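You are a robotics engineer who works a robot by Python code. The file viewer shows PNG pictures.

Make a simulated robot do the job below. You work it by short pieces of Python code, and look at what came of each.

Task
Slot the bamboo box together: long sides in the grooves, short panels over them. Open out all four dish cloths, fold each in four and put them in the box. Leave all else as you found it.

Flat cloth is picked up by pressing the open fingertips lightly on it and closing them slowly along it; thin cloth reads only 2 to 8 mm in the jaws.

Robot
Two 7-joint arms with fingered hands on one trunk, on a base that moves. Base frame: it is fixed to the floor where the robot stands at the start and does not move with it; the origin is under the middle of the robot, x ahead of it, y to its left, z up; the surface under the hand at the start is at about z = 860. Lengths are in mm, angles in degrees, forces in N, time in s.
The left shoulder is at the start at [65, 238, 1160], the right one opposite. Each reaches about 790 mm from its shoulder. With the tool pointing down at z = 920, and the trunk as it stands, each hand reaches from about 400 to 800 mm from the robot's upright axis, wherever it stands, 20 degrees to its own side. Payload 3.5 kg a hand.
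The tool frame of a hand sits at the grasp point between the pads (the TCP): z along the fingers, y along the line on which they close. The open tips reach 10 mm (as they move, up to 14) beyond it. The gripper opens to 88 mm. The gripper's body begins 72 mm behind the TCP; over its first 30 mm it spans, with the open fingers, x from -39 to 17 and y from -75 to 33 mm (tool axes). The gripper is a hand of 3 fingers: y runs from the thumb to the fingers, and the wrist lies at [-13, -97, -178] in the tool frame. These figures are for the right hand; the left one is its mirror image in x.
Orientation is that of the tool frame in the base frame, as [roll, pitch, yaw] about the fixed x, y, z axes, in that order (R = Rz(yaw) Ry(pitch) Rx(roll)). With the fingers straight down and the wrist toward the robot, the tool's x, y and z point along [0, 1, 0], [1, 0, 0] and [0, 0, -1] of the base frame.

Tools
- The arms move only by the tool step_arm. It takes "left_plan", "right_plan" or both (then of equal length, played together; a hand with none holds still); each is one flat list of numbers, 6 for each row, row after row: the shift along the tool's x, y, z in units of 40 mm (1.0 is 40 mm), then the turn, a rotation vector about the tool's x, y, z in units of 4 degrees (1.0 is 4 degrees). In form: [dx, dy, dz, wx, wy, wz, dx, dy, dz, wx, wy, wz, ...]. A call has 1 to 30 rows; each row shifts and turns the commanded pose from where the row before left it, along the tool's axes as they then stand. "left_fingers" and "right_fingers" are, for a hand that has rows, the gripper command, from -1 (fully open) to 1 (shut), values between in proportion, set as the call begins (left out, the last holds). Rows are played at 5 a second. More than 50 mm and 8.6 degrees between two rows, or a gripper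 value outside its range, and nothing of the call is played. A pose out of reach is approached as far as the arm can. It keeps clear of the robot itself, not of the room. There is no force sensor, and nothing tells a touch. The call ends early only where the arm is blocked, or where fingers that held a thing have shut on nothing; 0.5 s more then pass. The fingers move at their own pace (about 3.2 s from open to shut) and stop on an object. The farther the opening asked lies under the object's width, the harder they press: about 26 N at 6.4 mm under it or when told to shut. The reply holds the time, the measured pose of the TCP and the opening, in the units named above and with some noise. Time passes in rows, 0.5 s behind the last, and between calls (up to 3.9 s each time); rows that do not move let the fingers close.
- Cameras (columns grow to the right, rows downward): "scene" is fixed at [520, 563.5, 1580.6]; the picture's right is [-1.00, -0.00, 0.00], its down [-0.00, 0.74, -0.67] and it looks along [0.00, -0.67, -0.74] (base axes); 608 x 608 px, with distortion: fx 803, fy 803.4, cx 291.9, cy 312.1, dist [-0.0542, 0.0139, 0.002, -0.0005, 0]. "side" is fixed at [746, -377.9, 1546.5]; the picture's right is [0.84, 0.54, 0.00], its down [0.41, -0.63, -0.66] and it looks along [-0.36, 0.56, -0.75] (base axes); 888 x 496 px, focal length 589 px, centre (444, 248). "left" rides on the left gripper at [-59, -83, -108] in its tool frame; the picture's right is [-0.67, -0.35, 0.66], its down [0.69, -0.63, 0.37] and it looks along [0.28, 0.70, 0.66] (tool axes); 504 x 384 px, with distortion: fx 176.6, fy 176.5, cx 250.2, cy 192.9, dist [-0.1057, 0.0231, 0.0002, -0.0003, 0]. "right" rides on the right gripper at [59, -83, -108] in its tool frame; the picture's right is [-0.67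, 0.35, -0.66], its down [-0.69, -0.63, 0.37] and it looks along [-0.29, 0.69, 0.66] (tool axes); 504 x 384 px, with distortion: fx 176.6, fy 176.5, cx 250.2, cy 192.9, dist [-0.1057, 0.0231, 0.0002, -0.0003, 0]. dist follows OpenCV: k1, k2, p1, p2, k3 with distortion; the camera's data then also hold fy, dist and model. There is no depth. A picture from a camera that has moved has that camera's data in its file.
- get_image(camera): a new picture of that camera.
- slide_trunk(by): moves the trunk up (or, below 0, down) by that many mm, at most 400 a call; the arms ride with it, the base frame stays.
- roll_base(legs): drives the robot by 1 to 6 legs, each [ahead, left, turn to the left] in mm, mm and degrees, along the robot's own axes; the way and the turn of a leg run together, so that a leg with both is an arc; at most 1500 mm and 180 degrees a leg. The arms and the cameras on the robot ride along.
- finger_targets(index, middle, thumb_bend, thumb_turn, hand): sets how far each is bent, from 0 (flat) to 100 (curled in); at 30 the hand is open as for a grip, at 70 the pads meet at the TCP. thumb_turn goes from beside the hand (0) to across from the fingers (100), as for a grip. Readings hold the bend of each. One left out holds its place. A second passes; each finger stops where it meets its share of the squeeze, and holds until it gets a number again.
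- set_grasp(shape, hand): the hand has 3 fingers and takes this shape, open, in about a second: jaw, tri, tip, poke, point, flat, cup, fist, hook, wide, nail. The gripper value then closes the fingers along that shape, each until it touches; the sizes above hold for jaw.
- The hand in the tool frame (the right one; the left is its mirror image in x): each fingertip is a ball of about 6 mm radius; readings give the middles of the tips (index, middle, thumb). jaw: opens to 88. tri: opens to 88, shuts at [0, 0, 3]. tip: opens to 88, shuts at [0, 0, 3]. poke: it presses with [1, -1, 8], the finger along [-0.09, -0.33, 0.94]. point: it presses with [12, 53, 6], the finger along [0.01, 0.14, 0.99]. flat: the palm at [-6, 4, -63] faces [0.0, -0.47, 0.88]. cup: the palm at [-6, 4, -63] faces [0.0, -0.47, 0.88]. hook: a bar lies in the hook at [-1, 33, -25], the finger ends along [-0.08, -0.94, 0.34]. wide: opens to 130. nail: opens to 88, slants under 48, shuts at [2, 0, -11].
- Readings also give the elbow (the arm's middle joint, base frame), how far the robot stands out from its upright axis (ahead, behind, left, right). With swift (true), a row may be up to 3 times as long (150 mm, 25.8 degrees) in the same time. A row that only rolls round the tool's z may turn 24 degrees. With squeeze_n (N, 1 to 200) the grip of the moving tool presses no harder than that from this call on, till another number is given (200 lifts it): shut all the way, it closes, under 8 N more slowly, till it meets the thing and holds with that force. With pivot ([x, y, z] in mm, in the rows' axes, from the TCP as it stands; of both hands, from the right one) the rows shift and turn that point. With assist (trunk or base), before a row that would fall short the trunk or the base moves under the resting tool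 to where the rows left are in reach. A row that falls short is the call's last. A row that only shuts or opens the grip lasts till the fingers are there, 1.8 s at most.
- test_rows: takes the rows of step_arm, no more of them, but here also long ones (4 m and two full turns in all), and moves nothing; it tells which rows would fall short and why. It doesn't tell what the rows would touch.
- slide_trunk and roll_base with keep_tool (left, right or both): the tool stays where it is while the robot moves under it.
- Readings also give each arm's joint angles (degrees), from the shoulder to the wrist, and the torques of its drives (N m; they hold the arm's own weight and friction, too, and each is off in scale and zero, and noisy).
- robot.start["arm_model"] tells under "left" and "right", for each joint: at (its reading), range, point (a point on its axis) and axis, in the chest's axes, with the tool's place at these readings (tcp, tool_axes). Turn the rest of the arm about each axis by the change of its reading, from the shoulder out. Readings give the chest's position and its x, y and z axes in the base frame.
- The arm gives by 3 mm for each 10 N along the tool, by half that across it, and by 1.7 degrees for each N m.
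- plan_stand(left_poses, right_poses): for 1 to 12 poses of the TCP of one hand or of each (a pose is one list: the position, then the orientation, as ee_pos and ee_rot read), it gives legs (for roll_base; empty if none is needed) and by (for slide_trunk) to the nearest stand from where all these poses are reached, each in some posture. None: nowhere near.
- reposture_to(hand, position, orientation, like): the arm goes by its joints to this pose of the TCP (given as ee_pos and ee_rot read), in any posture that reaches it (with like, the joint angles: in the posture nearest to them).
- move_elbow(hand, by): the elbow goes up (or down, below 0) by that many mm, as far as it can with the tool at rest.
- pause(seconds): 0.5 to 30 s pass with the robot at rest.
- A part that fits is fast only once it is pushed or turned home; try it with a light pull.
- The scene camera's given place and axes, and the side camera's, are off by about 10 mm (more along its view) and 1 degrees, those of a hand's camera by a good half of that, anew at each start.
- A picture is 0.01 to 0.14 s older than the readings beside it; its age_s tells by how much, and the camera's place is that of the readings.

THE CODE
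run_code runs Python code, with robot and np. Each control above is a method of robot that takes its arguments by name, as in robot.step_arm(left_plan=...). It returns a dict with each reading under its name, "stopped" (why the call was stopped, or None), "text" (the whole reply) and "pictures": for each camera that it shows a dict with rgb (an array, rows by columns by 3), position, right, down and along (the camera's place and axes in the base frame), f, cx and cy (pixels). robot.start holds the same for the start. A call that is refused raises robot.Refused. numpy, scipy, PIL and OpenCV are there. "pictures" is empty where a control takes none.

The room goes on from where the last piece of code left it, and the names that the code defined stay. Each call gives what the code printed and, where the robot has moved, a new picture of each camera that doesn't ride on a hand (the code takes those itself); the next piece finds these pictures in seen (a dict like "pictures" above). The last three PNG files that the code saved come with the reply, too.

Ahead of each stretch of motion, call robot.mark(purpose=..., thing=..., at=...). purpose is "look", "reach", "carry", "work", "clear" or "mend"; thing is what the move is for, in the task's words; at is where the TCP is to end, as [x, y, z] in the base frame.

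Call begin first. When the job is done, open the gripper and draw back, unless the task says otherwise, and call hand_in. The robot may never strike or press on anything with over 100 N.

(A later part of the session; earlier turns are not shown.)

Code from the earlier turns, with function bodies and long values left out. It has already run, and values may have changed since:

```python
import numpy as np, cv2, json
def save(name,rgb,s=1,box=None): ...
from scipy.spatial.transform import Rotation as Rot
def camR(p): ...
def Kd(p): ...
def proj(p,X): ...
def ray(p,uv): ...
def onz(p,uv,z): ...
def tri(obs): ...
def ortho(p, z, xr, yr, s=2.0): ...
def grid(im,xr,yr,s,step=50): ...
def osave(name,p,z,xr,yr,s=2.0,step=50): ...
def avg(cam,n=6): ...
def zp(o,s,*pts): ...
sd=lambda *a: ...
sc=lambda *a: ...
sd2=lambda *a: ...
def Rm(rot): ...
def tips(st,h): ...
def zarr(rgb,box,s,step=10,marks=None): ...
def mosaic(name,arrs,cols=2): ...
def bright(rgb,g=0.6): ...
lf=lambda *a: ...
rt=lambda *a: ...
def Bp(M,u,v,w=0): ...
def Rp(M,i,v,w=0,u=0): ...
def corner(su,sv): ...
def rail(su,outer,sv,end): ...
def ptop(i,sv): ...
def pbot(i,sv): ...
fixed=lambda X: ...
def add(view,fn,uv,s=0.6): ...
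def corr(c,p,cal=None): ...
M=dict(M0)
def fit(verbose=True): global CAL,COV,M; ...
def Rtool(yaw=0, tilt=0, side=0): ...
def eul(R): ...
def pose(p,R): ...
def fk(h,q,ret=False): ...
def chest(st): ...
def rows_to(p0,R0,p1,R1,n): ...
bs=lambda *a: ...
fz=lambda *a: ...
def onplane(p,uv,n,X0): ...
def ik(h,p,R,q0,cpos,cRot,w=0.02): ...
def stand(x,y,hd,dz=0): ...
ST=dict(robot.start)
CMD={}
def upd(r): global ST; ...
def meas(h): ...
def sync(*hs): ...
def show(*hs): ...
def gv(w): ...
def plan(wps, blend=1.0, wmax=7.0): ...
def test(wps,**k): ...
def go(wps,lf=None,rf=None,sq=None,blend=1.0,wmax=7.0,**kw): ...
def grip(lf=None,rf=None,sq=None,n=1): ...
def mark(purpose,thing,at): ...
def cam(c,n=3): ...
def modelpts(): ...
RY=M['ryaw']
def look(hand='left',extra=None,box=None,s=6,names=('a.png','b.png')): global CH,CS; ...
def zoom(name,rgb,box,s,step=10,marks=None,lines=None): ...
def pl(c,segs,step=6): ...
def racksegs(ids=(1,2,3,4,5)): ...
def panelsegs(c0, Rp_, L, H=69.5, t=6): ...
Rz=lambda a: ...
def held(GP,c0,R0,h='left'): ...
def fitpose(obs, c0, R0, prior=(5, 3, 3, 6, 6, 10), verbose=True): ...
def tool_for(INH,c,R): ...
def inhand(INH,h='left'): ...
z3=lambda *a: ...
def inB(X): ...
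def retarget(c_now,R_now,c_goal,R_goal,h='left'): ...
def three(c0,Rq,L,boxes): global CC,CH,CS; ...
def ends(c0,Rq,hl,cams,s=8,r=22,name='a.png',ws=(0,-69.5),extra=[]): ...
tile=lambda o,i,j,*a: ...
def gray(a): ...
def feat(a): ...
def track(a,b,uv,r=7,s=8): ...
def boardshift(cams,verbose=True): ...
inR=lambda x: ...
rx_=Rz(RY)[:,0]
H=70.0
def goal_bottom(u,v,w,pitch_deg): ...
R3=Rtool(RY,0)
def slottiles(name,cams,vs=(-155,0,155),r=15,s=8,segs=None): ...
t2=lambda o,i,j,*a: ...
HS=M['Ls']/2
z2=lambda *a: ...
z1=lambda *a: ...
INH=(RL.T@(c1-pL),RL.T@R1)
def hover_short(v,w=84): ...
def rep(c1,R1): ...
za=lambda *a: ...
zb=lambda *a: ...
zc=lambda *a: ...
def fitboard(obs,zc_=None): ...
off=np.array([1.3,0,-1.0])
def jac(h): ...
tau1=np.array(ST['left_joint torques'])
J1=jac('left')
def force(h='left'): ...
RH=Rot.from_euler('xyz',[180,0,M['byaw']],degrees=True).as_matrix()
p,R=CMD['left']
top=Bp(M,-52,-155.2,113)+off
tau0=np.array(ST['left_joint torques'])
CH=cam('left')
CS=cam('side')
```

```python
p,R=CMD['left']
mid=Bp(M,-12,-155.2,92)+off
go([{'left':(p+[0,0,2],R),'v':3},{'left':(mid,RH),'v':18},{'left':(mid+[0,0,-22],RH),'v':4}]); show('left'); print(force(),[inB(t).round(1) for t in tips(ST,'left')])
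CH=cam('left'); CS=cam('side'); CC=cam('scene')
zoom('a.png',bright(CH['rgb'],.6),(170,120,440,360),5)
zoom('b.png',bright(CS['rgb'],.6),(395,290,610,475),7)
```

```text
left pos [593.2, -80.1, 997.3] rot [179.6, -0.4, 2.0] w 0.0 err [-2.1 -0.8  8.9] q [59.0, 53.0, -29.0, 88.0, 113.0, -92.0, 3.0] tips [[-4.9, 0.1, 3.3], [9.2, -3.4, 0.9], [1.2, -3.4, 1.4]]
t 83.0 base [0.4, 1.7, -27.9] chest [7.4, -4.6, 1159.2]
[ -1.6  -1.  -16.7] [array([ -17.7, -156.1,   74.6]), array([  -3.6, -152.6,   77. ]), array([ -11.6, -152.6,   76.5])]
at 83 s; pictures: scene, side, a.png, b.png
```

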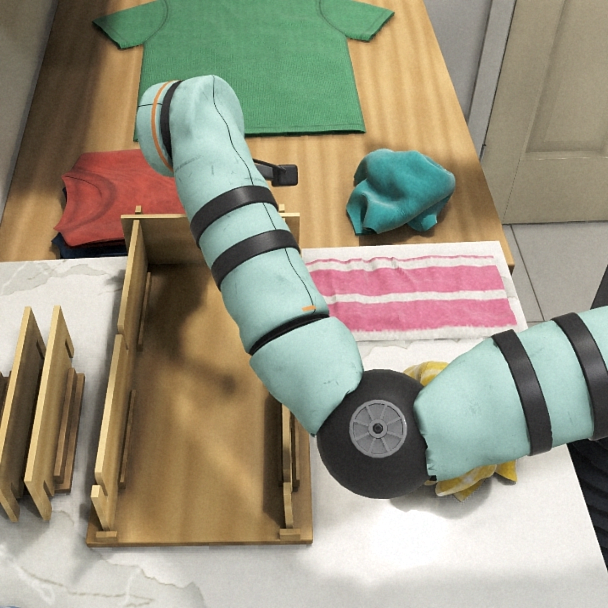

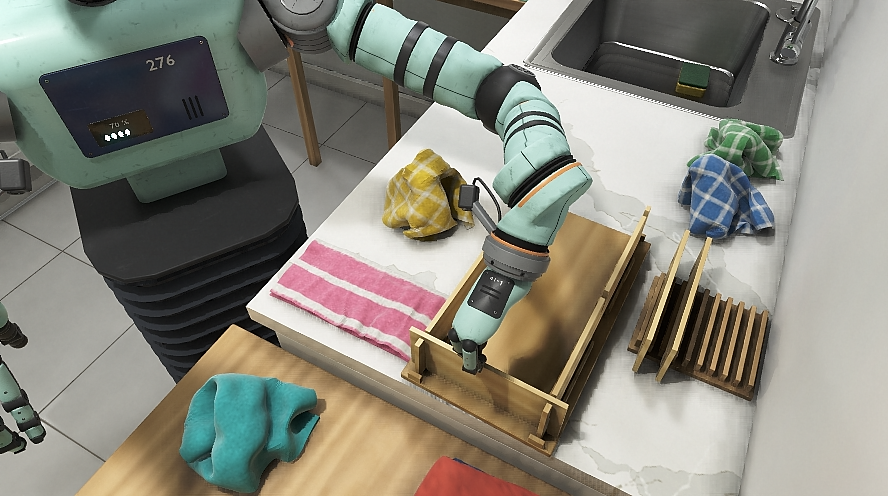

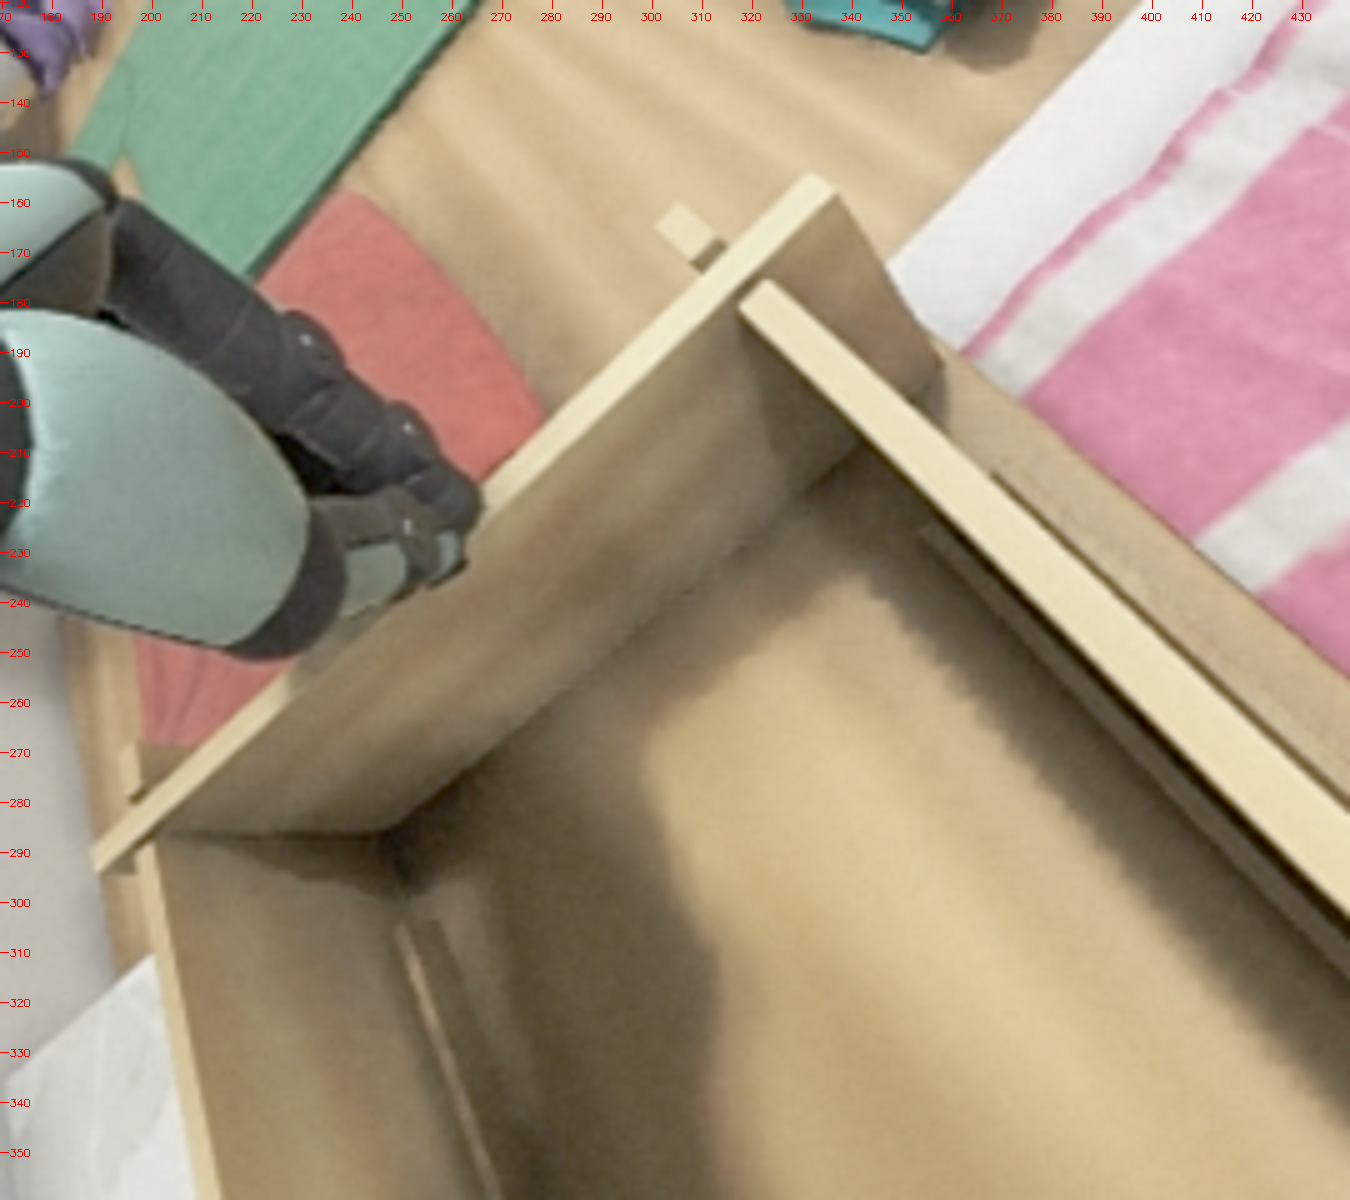

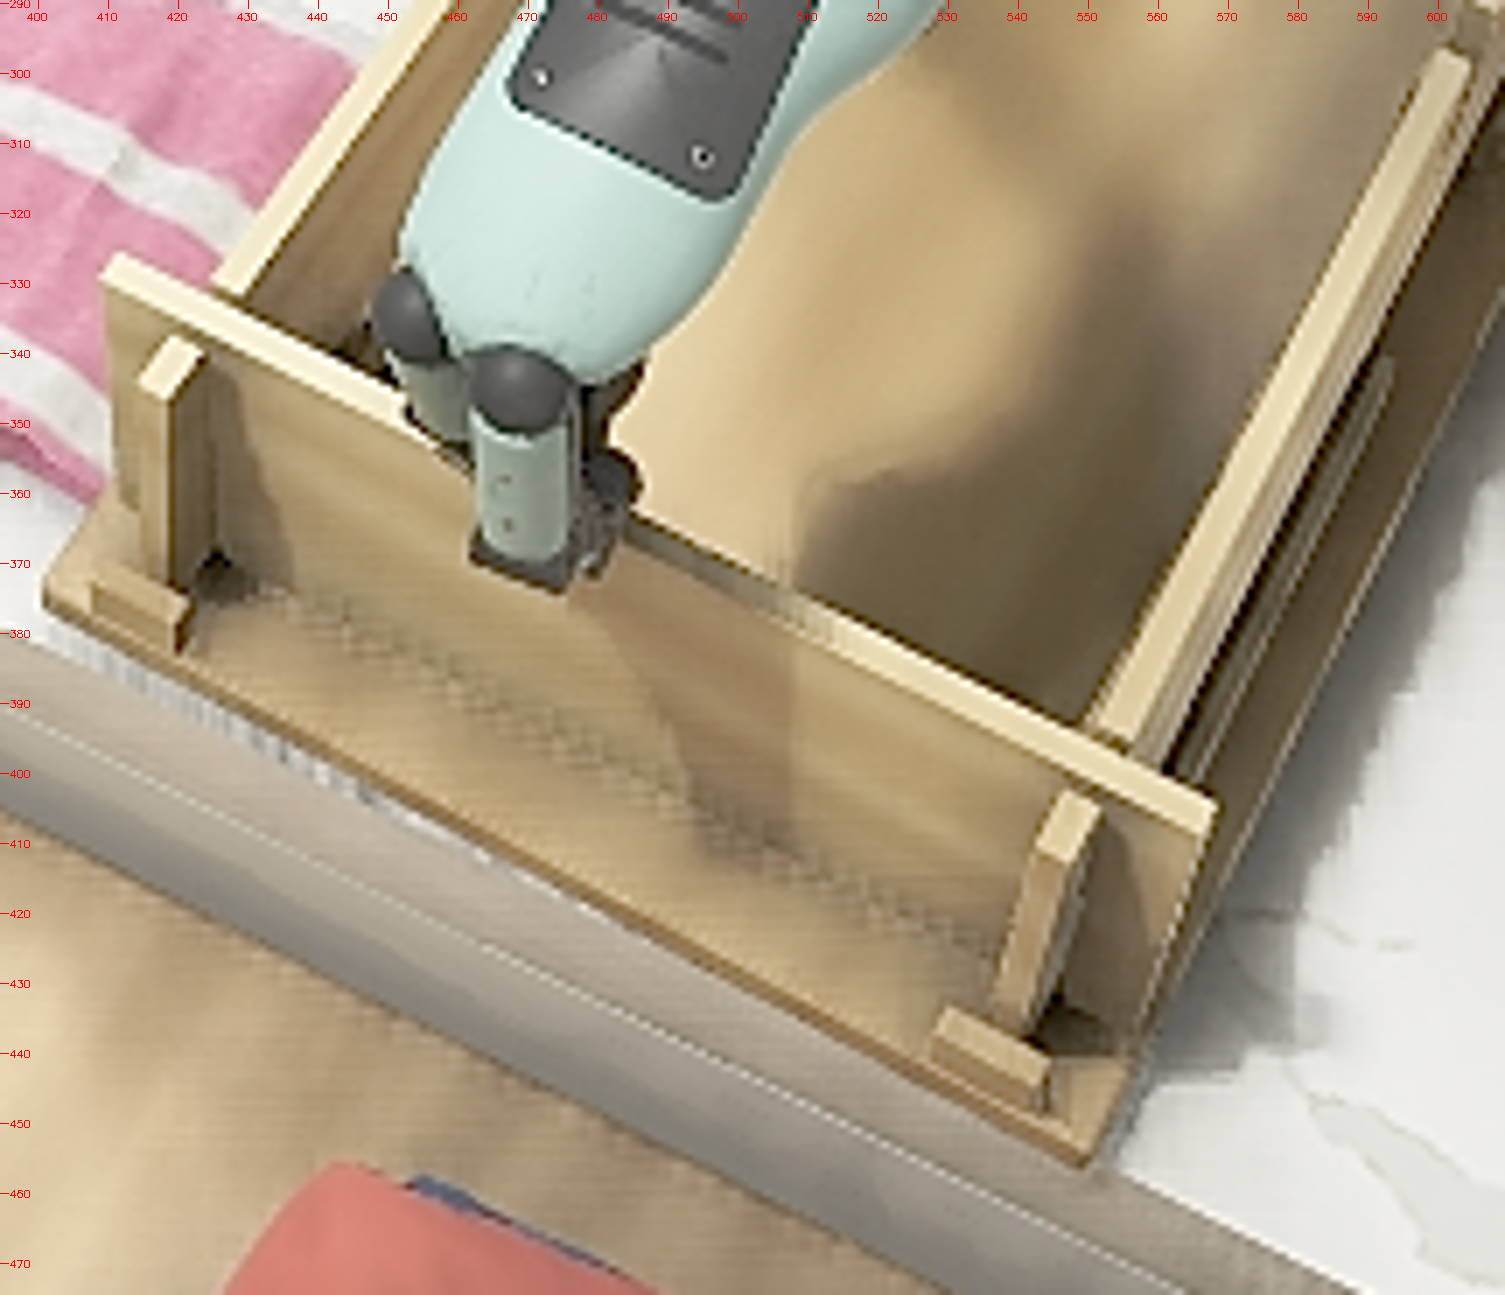

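```python
za=lambda *a: zp((170,120),5,*a); zb=lambda *a: zp((395,290),7,*a)
CC=cam('scene',8)
zoom('a.png',bright(CC['rgb'],.7),(110,195,310,275),8)
for nm,a,b in [('short near +',(812,171),(100,273)),('short near -',(838,193),(118,254)),('ear out',(680,202),(138,384)),('ear in',(654,226),(166,399)),('short far -',(96,873),(1217,803)),('long end out',(769,279),(213,284)),('long end in',(739,309),(241,297))]:
    X,e=tri([(CH,za(a)),(CS,zb(b))]); print(nm,inB(X).round(1),e)
```

```text
short near + [ -93.  -157.3   71.2] [array([ 0.4, -0.8]), array([0.5, 0.3])]
short near - [ -92.9 -152.1   70.1] [array([ 0.5, -0.8]), array([0.5, 0.3])]
ear out [ -77.  -171.4   70.8] [array([ 0.2, -0.4]), array([0.3, 0.1])]
ear in [ -71.6 -171.6   71. ] [array([ 0.3, -0.6]), array([0.4, 0.2])]
short far - [  96.2 -151.6   70.9] [array([ 0., -0.]), array([ 0., -0.])]
long end out [ -77.1 -149.3   70.3] [array([ 0.1, -0.3]), array([0.2, 0.1])]
long end in [ -71.5 -149.1   70.4] [array([ 0.4, -0.8]), array([0.5, 0.2])]
at 83 s; pictures: a.png
```

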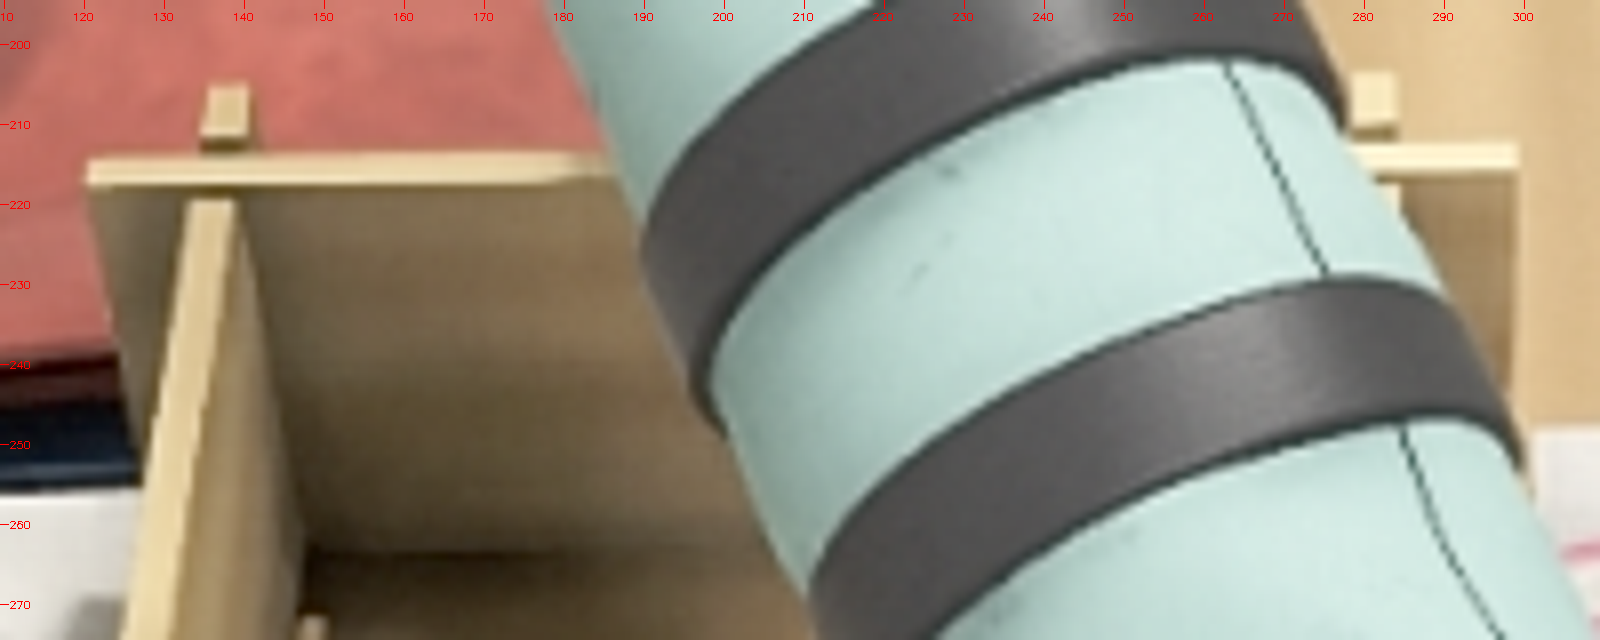

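```python
p,R=CMD['left']
g2=Rp(M,2,0,-10,-1.0)-np.array([-0.8,0,0.7])
mark('reach','short panel',g2)
w=[{'left':(p+[0,0,45],R),'v':20},{'left':(g2+[-15,-15,55],R3),'v':35},{'left':(g2+[0,0,25],R3),'v':15}]
if test(w): 
    go(w[:1]); go(w[1:],lf=gv(15))
show('left')
CH=cam('left'); CS=cam('side',6); CC=cam('scene',6); T=tips(ST,'left')
print([(Rz(RY).T@(t-Rp(M,2,0))).round(1) for t in T])
zoom('a.png',bright(CH['rgb'],.8),(170,120,450,340),4,marks=proj(CH,T),lines=pl(CH,racksegs([1,2]),3))
slottiles('c.png',[CC,CS])
```

```text
19 rows: every row is in reach
left pos [765.9, 146.6, 1002.3] rot [179.7, 0.2, 94.7] w 14.2 err [-1.1  0.8 -0.1] q [58.0, 71.0, -35.0, 77.0, 80.0, -90.0, 74.0] tips [[-4.7, 12.8, 3.5], [8.8, 13.7, 3.2], [0.4, -14.4, 3.5]]
t 88.3 base [0.3, 1.7, -27.9] chest [10.6, -4.8, 1158.1]
[array([11.6, -4. , 10.8]), array([12.5,  9.5, 11.1]), array([-15.6,   1.2,  10.7])]
(270, 200) (272, 313) (275, 461) (123, 202) (106, 315) (83, 463) (407, 320) (471, 231) (522, 160) (535, 385) (588, 281) (629, 200)
at 88 s; pictures: scene, side, a.png, c.png
```

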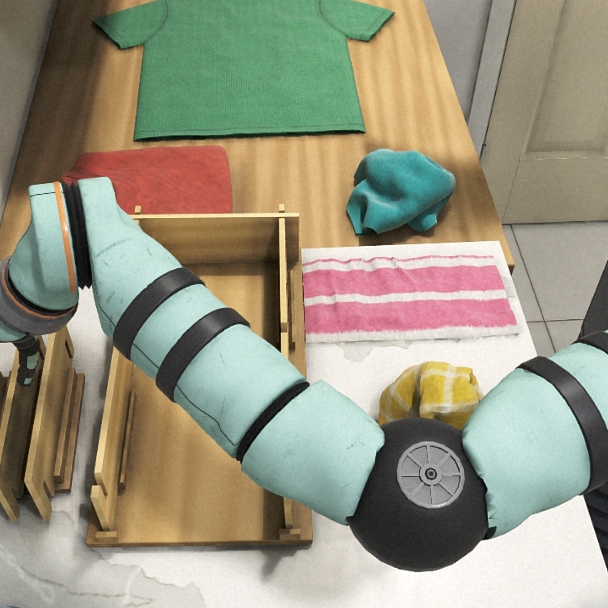

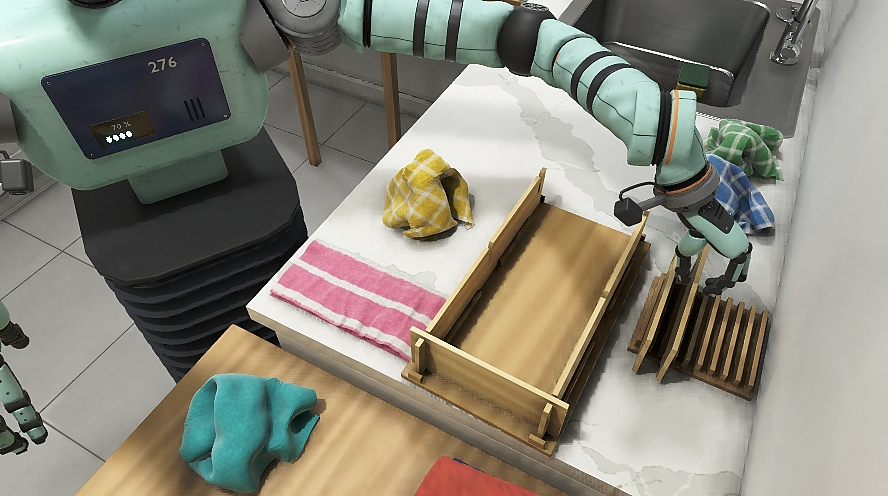

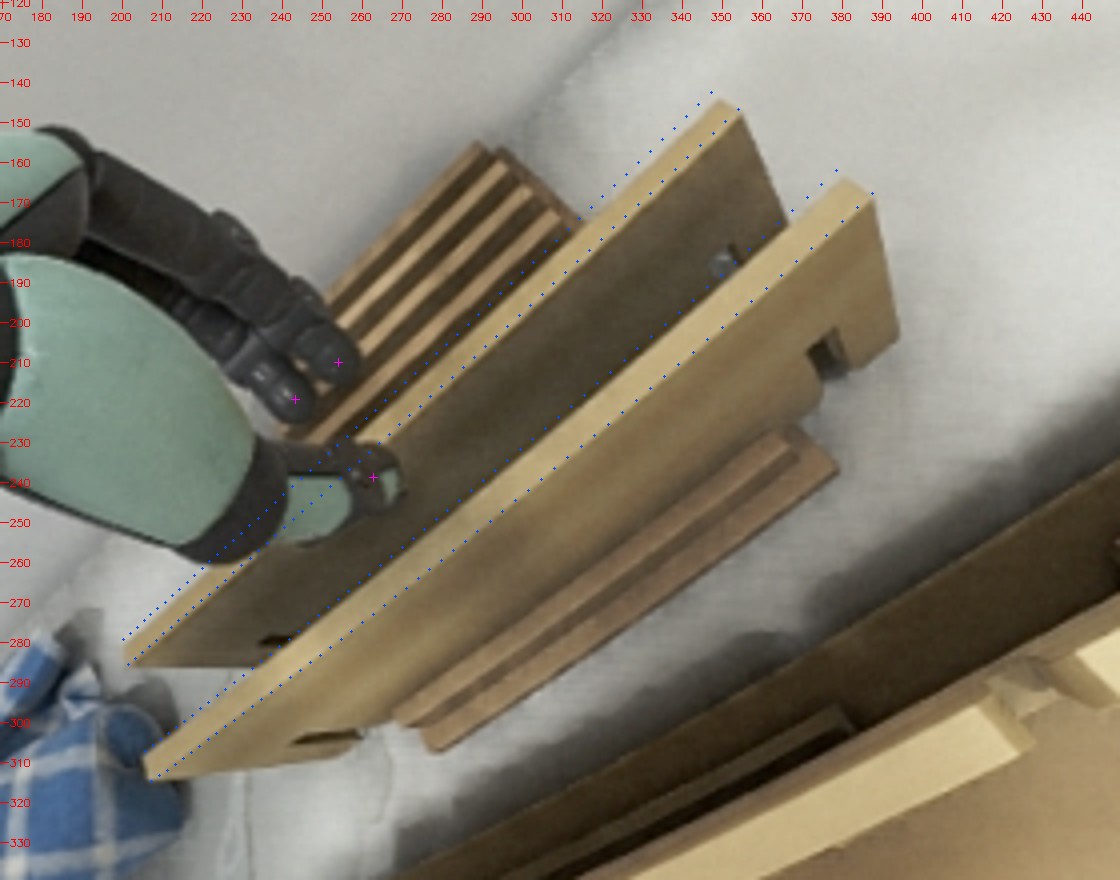

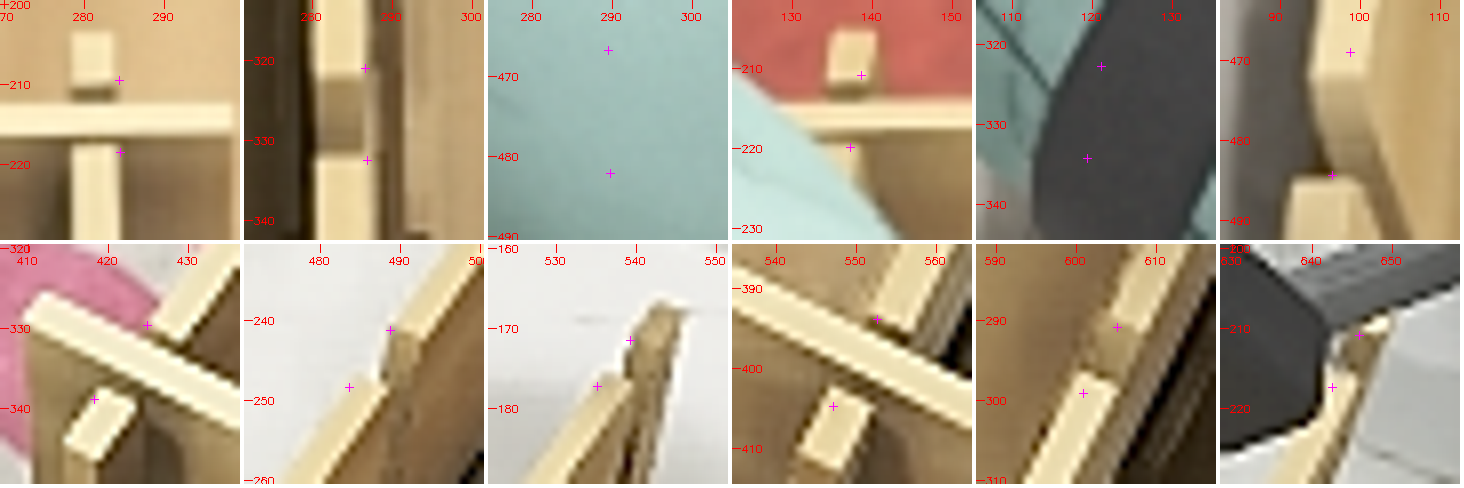

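```python
for nm,a,b in [('NM r',t2((272,313),0,1,(340,77)),t2((471,231),1,1,(371,381))),('NM l',t2((272,313),0,1,(341,153)),t2((471,231),1,1,(405,334)))]:
    X,e=tri([(CC,a),(CS,b)]); print(nm,inB(X).round(1),e)
zt=M['bz']+71
print('FM',inB(onz(CS,t2((588,281),1,4,(1101,378)),zt)).round(1),inB(onz(CS,t2((588,281),1,4,(1122,327)),zt)).round(1))
print('FL',inB(onz(CC,t2((83,463),0,5,(1338,77)),zt)).round(1),inB(onz(CC,t2((83,463),0,5,(1325,177)),zt)).round(1))
print('NL',inB(onz(CS,t2((522,160),1,2,(615,380)),zt)).round(1))
g2=g2+0.8*rx_
go([{'left':(g2,R3),'v':10}],lf=gv(11)); grip(lf=1); show('left')
RS=Rz(M['byaw']-90); VT=0.0
mark('carry','short panel',Bp(M,0,VT,60))
tp,tR=tool_for(INH,Bp(M,1.5,VT,H+80),RS); tp=tp+[1.3,0,-0.3]
tR=Rot.from_euler('xyz',[178,0,M['byaw']-2.7],degrees=True).as_matrix()
w=[{'left':(g2+[0,0,25],R3),'v':10},{'left':(g2+[0,0,92],R3),'v':25},{'left':(tp+[0,0,14],tR),'v':30,'w':6},{'left':(tp,tR),'v':8}]
if test(w+[{'left':(tp+[0,0,-95],tR)}]):
    go(w); show('left')
    c0,Rq=Bp(M,1.5,VT,H+80),RS
    CH=cam('left'); CS=cam('side'); CC=cam('scene')
    ends(c0,Rq,HS,[CC,CS,CH],ws=(0,-70))
```

```text
NM r [-74.9  -5.7  71. ] [array([ 0.2, -0.1]), array([0.1, 0.1])]
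NM l [-74.8   5.8  71.1] [array([ 0.2, -0.1]), array([0.1, 0.1])]
FM [78.9 -4.7 71. ] [78.3  5.8 71. ]
FL [ 78.3 150.6  71. ] [ 78.1 161.9  71. ]
NL [-75.4 149.1  71. ]
left pos [766.5, 145.2, 977.1] rot [179.9, 0.1, 94.7] w 0.0 err [-1.3 -0.7 -0.3] q [56.0, 70.0, -35.0, 76.0, 77.0, -86.0, 74.0] tips [[-4.7, 5.9, 3.2], [12.0, 6.2, 2.2], [0.4, -5.4, 2.1]]
t 91.4 base [0.4, 1.7, -27.9] chest [10.8, -4.7, 1158.0]
27 rows: every row is in reach
left pos [600.5, 75.4, 1057.2] rot [178.0, 0.1, -0.4] w 0.0 err [-2.1 -0.1 -0.1] q [46.0, 74.0, -12.0, 92.0, 137.0, -102.0, -7.0] tips [[-4.3, 5.1, 3.6], [9.5, 6.0, 3.0], [-0.5, -7.3, 2.8]]
t 96.6 base [0.3, 1.7, -27.9] chest [10.6, -4.6, 1158.1]
tiles (origin, scale 8) (np.int64(283), np.int64(246)) (np.int64(281), np.int64(298)) (np.int64(63), np.int64(248)) (np.int64(77), np.int64(301)) (np.int64(457), np.int64(172)) (np.int64(454), np.int64(213)) (np.int64(613), np.int64(234)) (np.int64(598), np.int64(274)) (np.int64(314), np.int64(101)) (np.int64(339), np.int64(150)) (np.int64(156), np.int64(265)) (np.int64(210), np.int64(268))
at 97 s; pictures: scene, side, a.png
```

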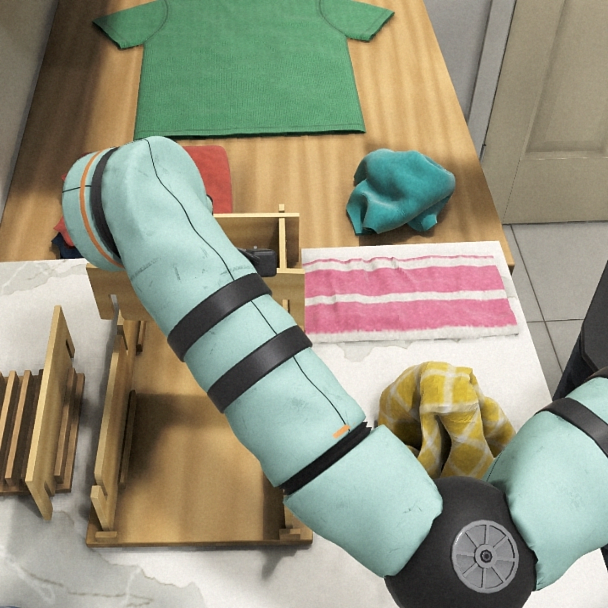

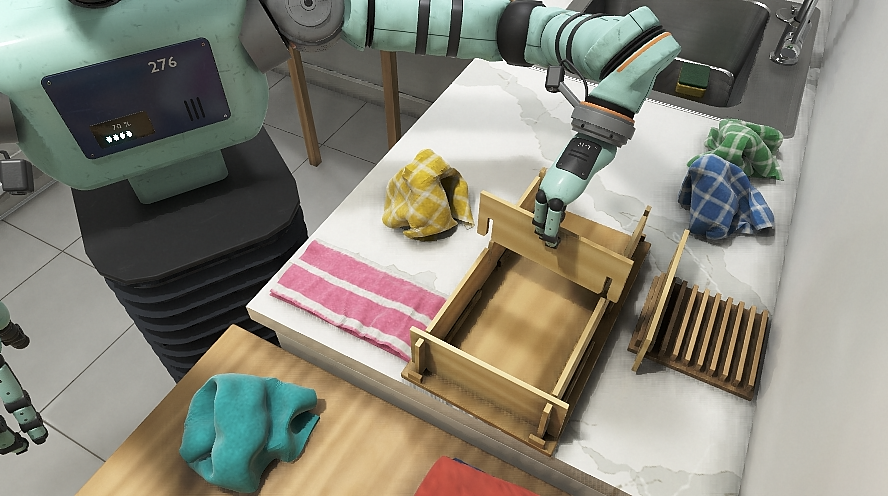

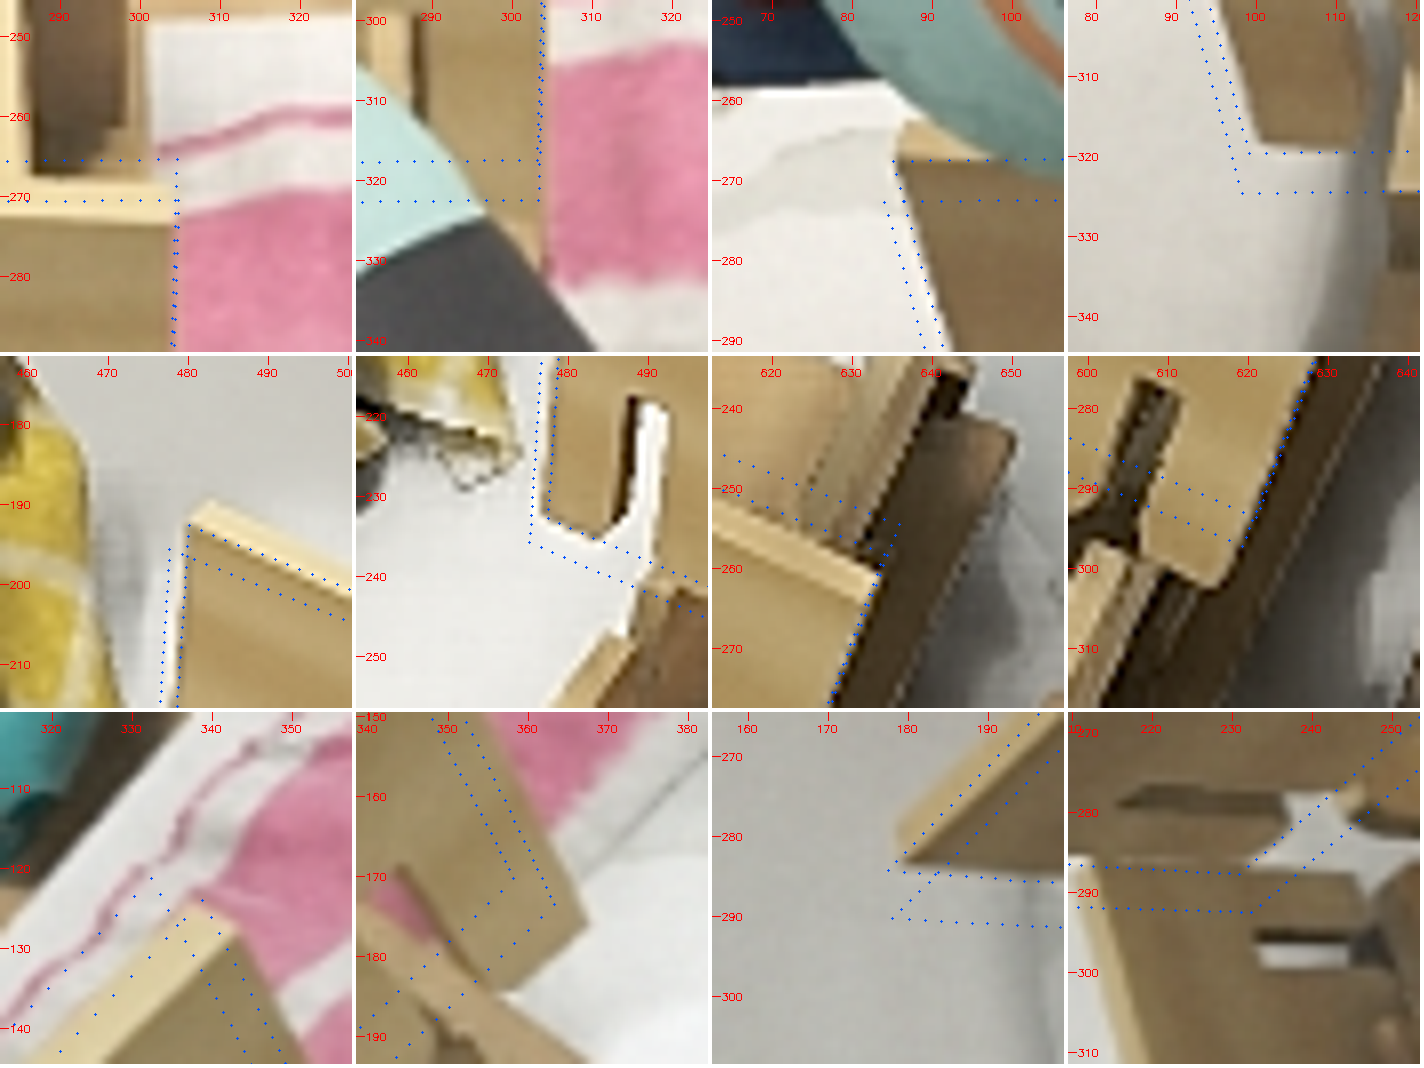

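```python
obs=[(CC,(0,-HS,0),tile((283,246),0,0,(174,205))),(CC,(0,HS,0),tile((63,248),0,2,(900,140))),(CC,(-3,HS,-H),tile((77,301),0,3,(1258,141))),
(CS,(0,-HS,0),tile((457,172),1,0,(195,512))),(CS,(3,-HS,-H),tile((454,213),1,1,(541,513))),(CS,(0,HS,0),tile((613,234),1,2,(876,588))),(CS,(3,HS,-H),tile((598,274),1,3,(1221,591))),
(CH,(3,-HS,0),tile((314,101),2,0,(194,894))),(CH,(-3,-HS,0),tile((314,101),2,0,(237,928))),(CH,(-3,-HS,-H),tile((339,150),2,1,(588,925))),(CH,(-3,HS,0),tile((156,265),2,2,(900,862)))]
c1,R1=fitpose(obs,c0,Rq); rep(c1,R1)
VT=0.3; UT=1.2
t=retarget(c1,R1,Bp(M,UT,VT,H+74),RS)
go([{'left':t,'v':3,'w':1.2}]); show('left')
c0,Rq=Bp(M,UT,VT,H+74),RS
CH=cam('left'); CS=cam('side'); CC=cam('scene')
ends(c0,Rq,HS,[CC,CS,CH],ws=(0,-70))
```

```text
delta [ 1.11  0.53 -0.1  -0.77 -0.55 -4.01] sd [0.29 0.22 0.29 0.17 0.41 0.16]
[[-0.2, 0.6], [-0.1, -0.2], [0.1, 0.9], [0.9, -0.0], [0.2, 0.8], [-0.4, -0.4], [-0.8, 0.1], [-0.7, 0.1], [0.4, -0.6], [-0.0, -0.0], [-0.6, -0.2]]
c [ 602.3   75.3 1069.3] eul [ -0.75  -0.58 -91.87]
bottom [-76.4   3.7  80.9] top [-75.5   4.3 150.9]
bottom [78.6 -7.2 78.9] top [ 79.5  -6.5 148.9]
left pos [600.5, 76.2, 1051.0] rot [178.5, -0.6, 3.2] w 0.0 err [-1.3 -0.6 -0.3] q [44.0, 75.0, -12.0, 94.0, 133.0, -98.0, -5.0] tips [[-4.3, 5.1, 3.6], [9.5, 6.0, 3.0], [-0.5, -7.3, 2.8]]
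t 98.0 base [0.3, 1.7, -27.9] chest [10.5, -4.6, 1158.1]
tiles (origin, scale 8) (np.int64(283), np.int64(251)) (np.int64(281), np.int64(303)) (np.int64(64), np.int64(253)) (np.int64(78), np.int64(305)) (np.int64(457), np.int64(176)) (np.int64(454), np.int64(216)) (np.int64(611), np.int64(238)) (np.int64(597), np.int64(277)) (np.int64(319), np.int64(102)) (np.int64(343), np.int64(152)) (np.int64(156), np.int64(259)) (np.int64(209), np.int64(262))
at 98 s; pictures: scene, side, a.png
```

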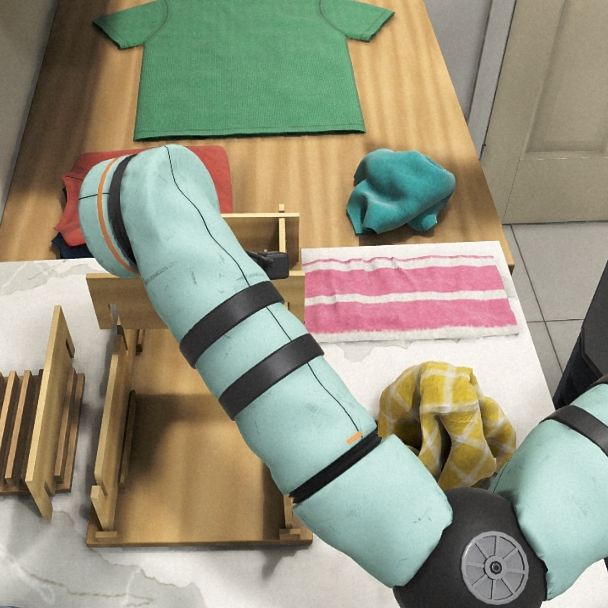

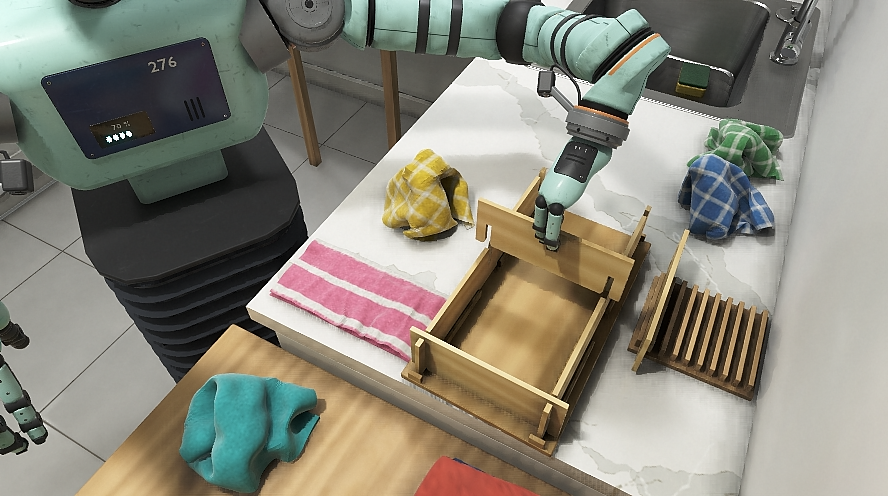

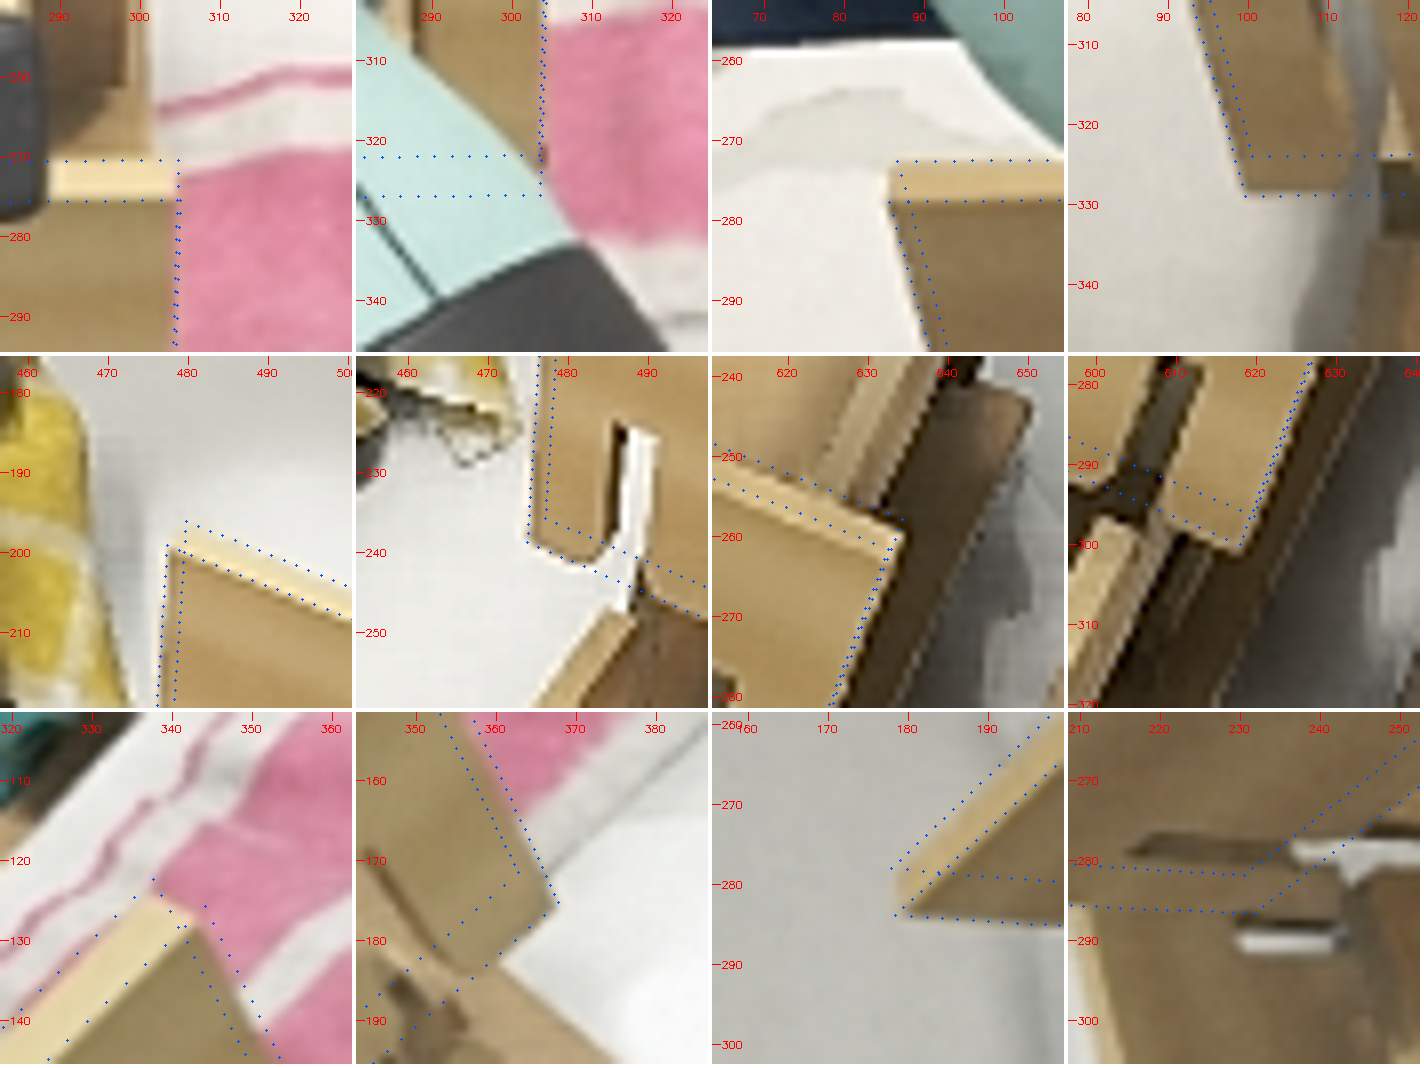

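```python
mark('work','short panel',Bp(M,0,VT,59))
p,R=CMD['left']
go([{'left':(p+[0,0,-10],R),'v':4},{'left':(p+[0,0,-35],R),'v':7}]); show('left')
c0,Rq=Bp(M,UT,VT,H+39),RS
CH=cam('left'); CS=cam('side'); CC=cam('scene')
ends(c0,Rq,HS,[CC,CS,CH],ws=(0,-70))
```

```text
left pos [600.3, 76.3, 1019.6] rot [178.5, -0.8, 3.1] w 0.0 err [-1.5 -0.5  3.3] q [40.0, 72.0, -11.0, 95.0, 130.0, -95.0, -8.0] tips [[-4.3, 5.1, 3.6], [9.5, 6.0, 3.0], [0.0, -5.4, 1.3]]
t 99.9 base [0.3, 1.7, -27.9] chest [9.4, -4.4, 1158.2]
tiles (origin, scale 8) (np.int64(282), np.int64(278)) (np.int64(281), np.int64(326)) (np.int64(71), np.int64(280)) (np.int64(85), np.int64(328)) (np.int64(455), np.int64(196)) (np.int64(453), np.int64(233)) (np.int64(604), np.int64(258)) (np.int64(590), np.int64(294)) (np.int64(320), np.int64(106)) (np.int64(344), np.int64(153)) (np.int64(160), np.int64(259)) (np.int64(212), np.int64(262))
at 100 s; pictures: scene, side, a.png
```

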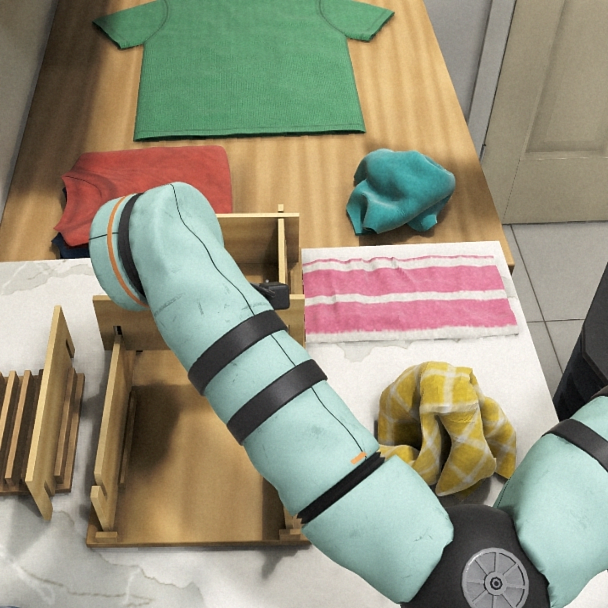

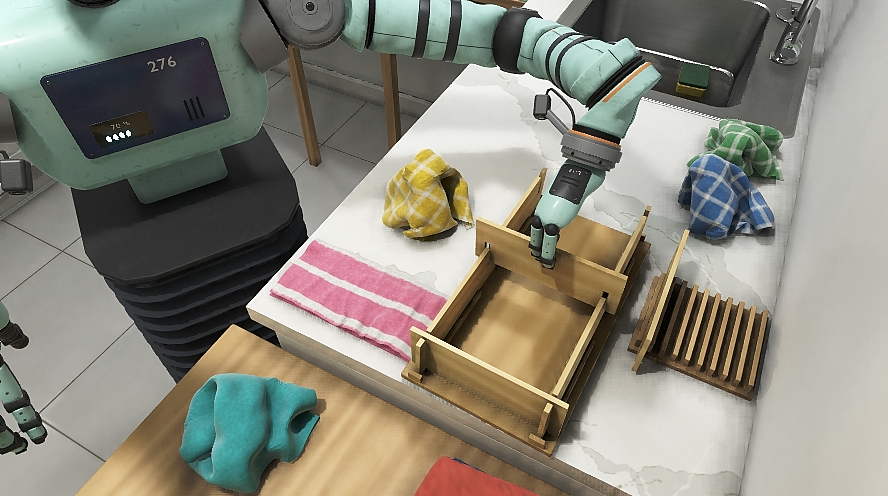

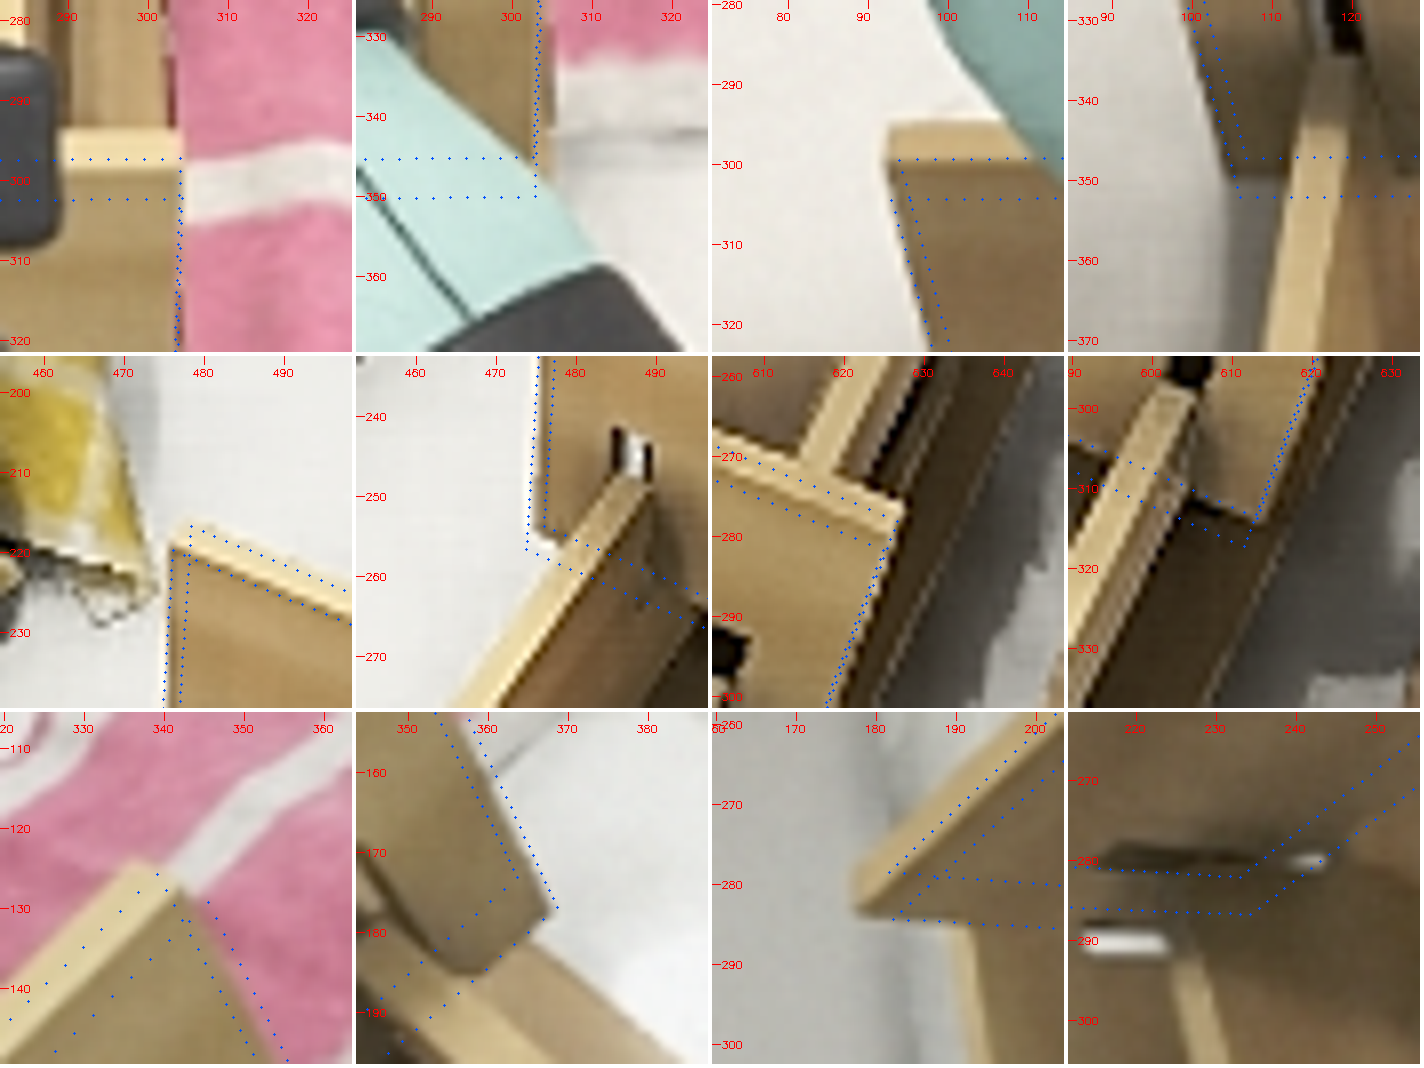

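```python
p,R=CMD['left']
go([{'left':(p+[0,0,-12],R),'v':3}]); show('left')
c0,Rq=Bp(M,UT,VT,H+30),RS
CH=cam('left'); CS=cam('side'); CC=cam('scene')
ends(c0,Rq,HS,[CC,CS,CH],ws=(0,-70))
```

```text
left pos [600.4, 76.4, 1008.0] rot [178.5, -0.8, 3.1] w 0.0 err [-1.4 -0.4  3.7] q [38.0, 72.0, -11.0, 95.0, 128.0, -94.0, -9.0] tips [[-4.3, 5.1, 3.6], [9.5, 6.0, 3.0], [0.0, -5.4, 1.3]]
t 101.3 base [0.3, 1.7, -27.9] chest [9.3, -4.4, 1158.2]
tiles (origin, scale 8) (np.int64(282), np.int64(284)) (np.int64(281), np.int64(332)) (np.int64(73), np.int64(287)) (np.int64(86), np.int64(334)) (np.int64(455), np.int64(201)) (np.int64(453), np.int64(238)) (np.int64(602), np.int64(263)) (np.int64(589), np.int64(298)) (np.int64(319), np.int64(103)) (np.int64(344), np.int64(152)) (np.int64(157), np.int64(259)) (np.int64(210), np.int64(262))
at 101 s; pictures: scene, side, a.png
```

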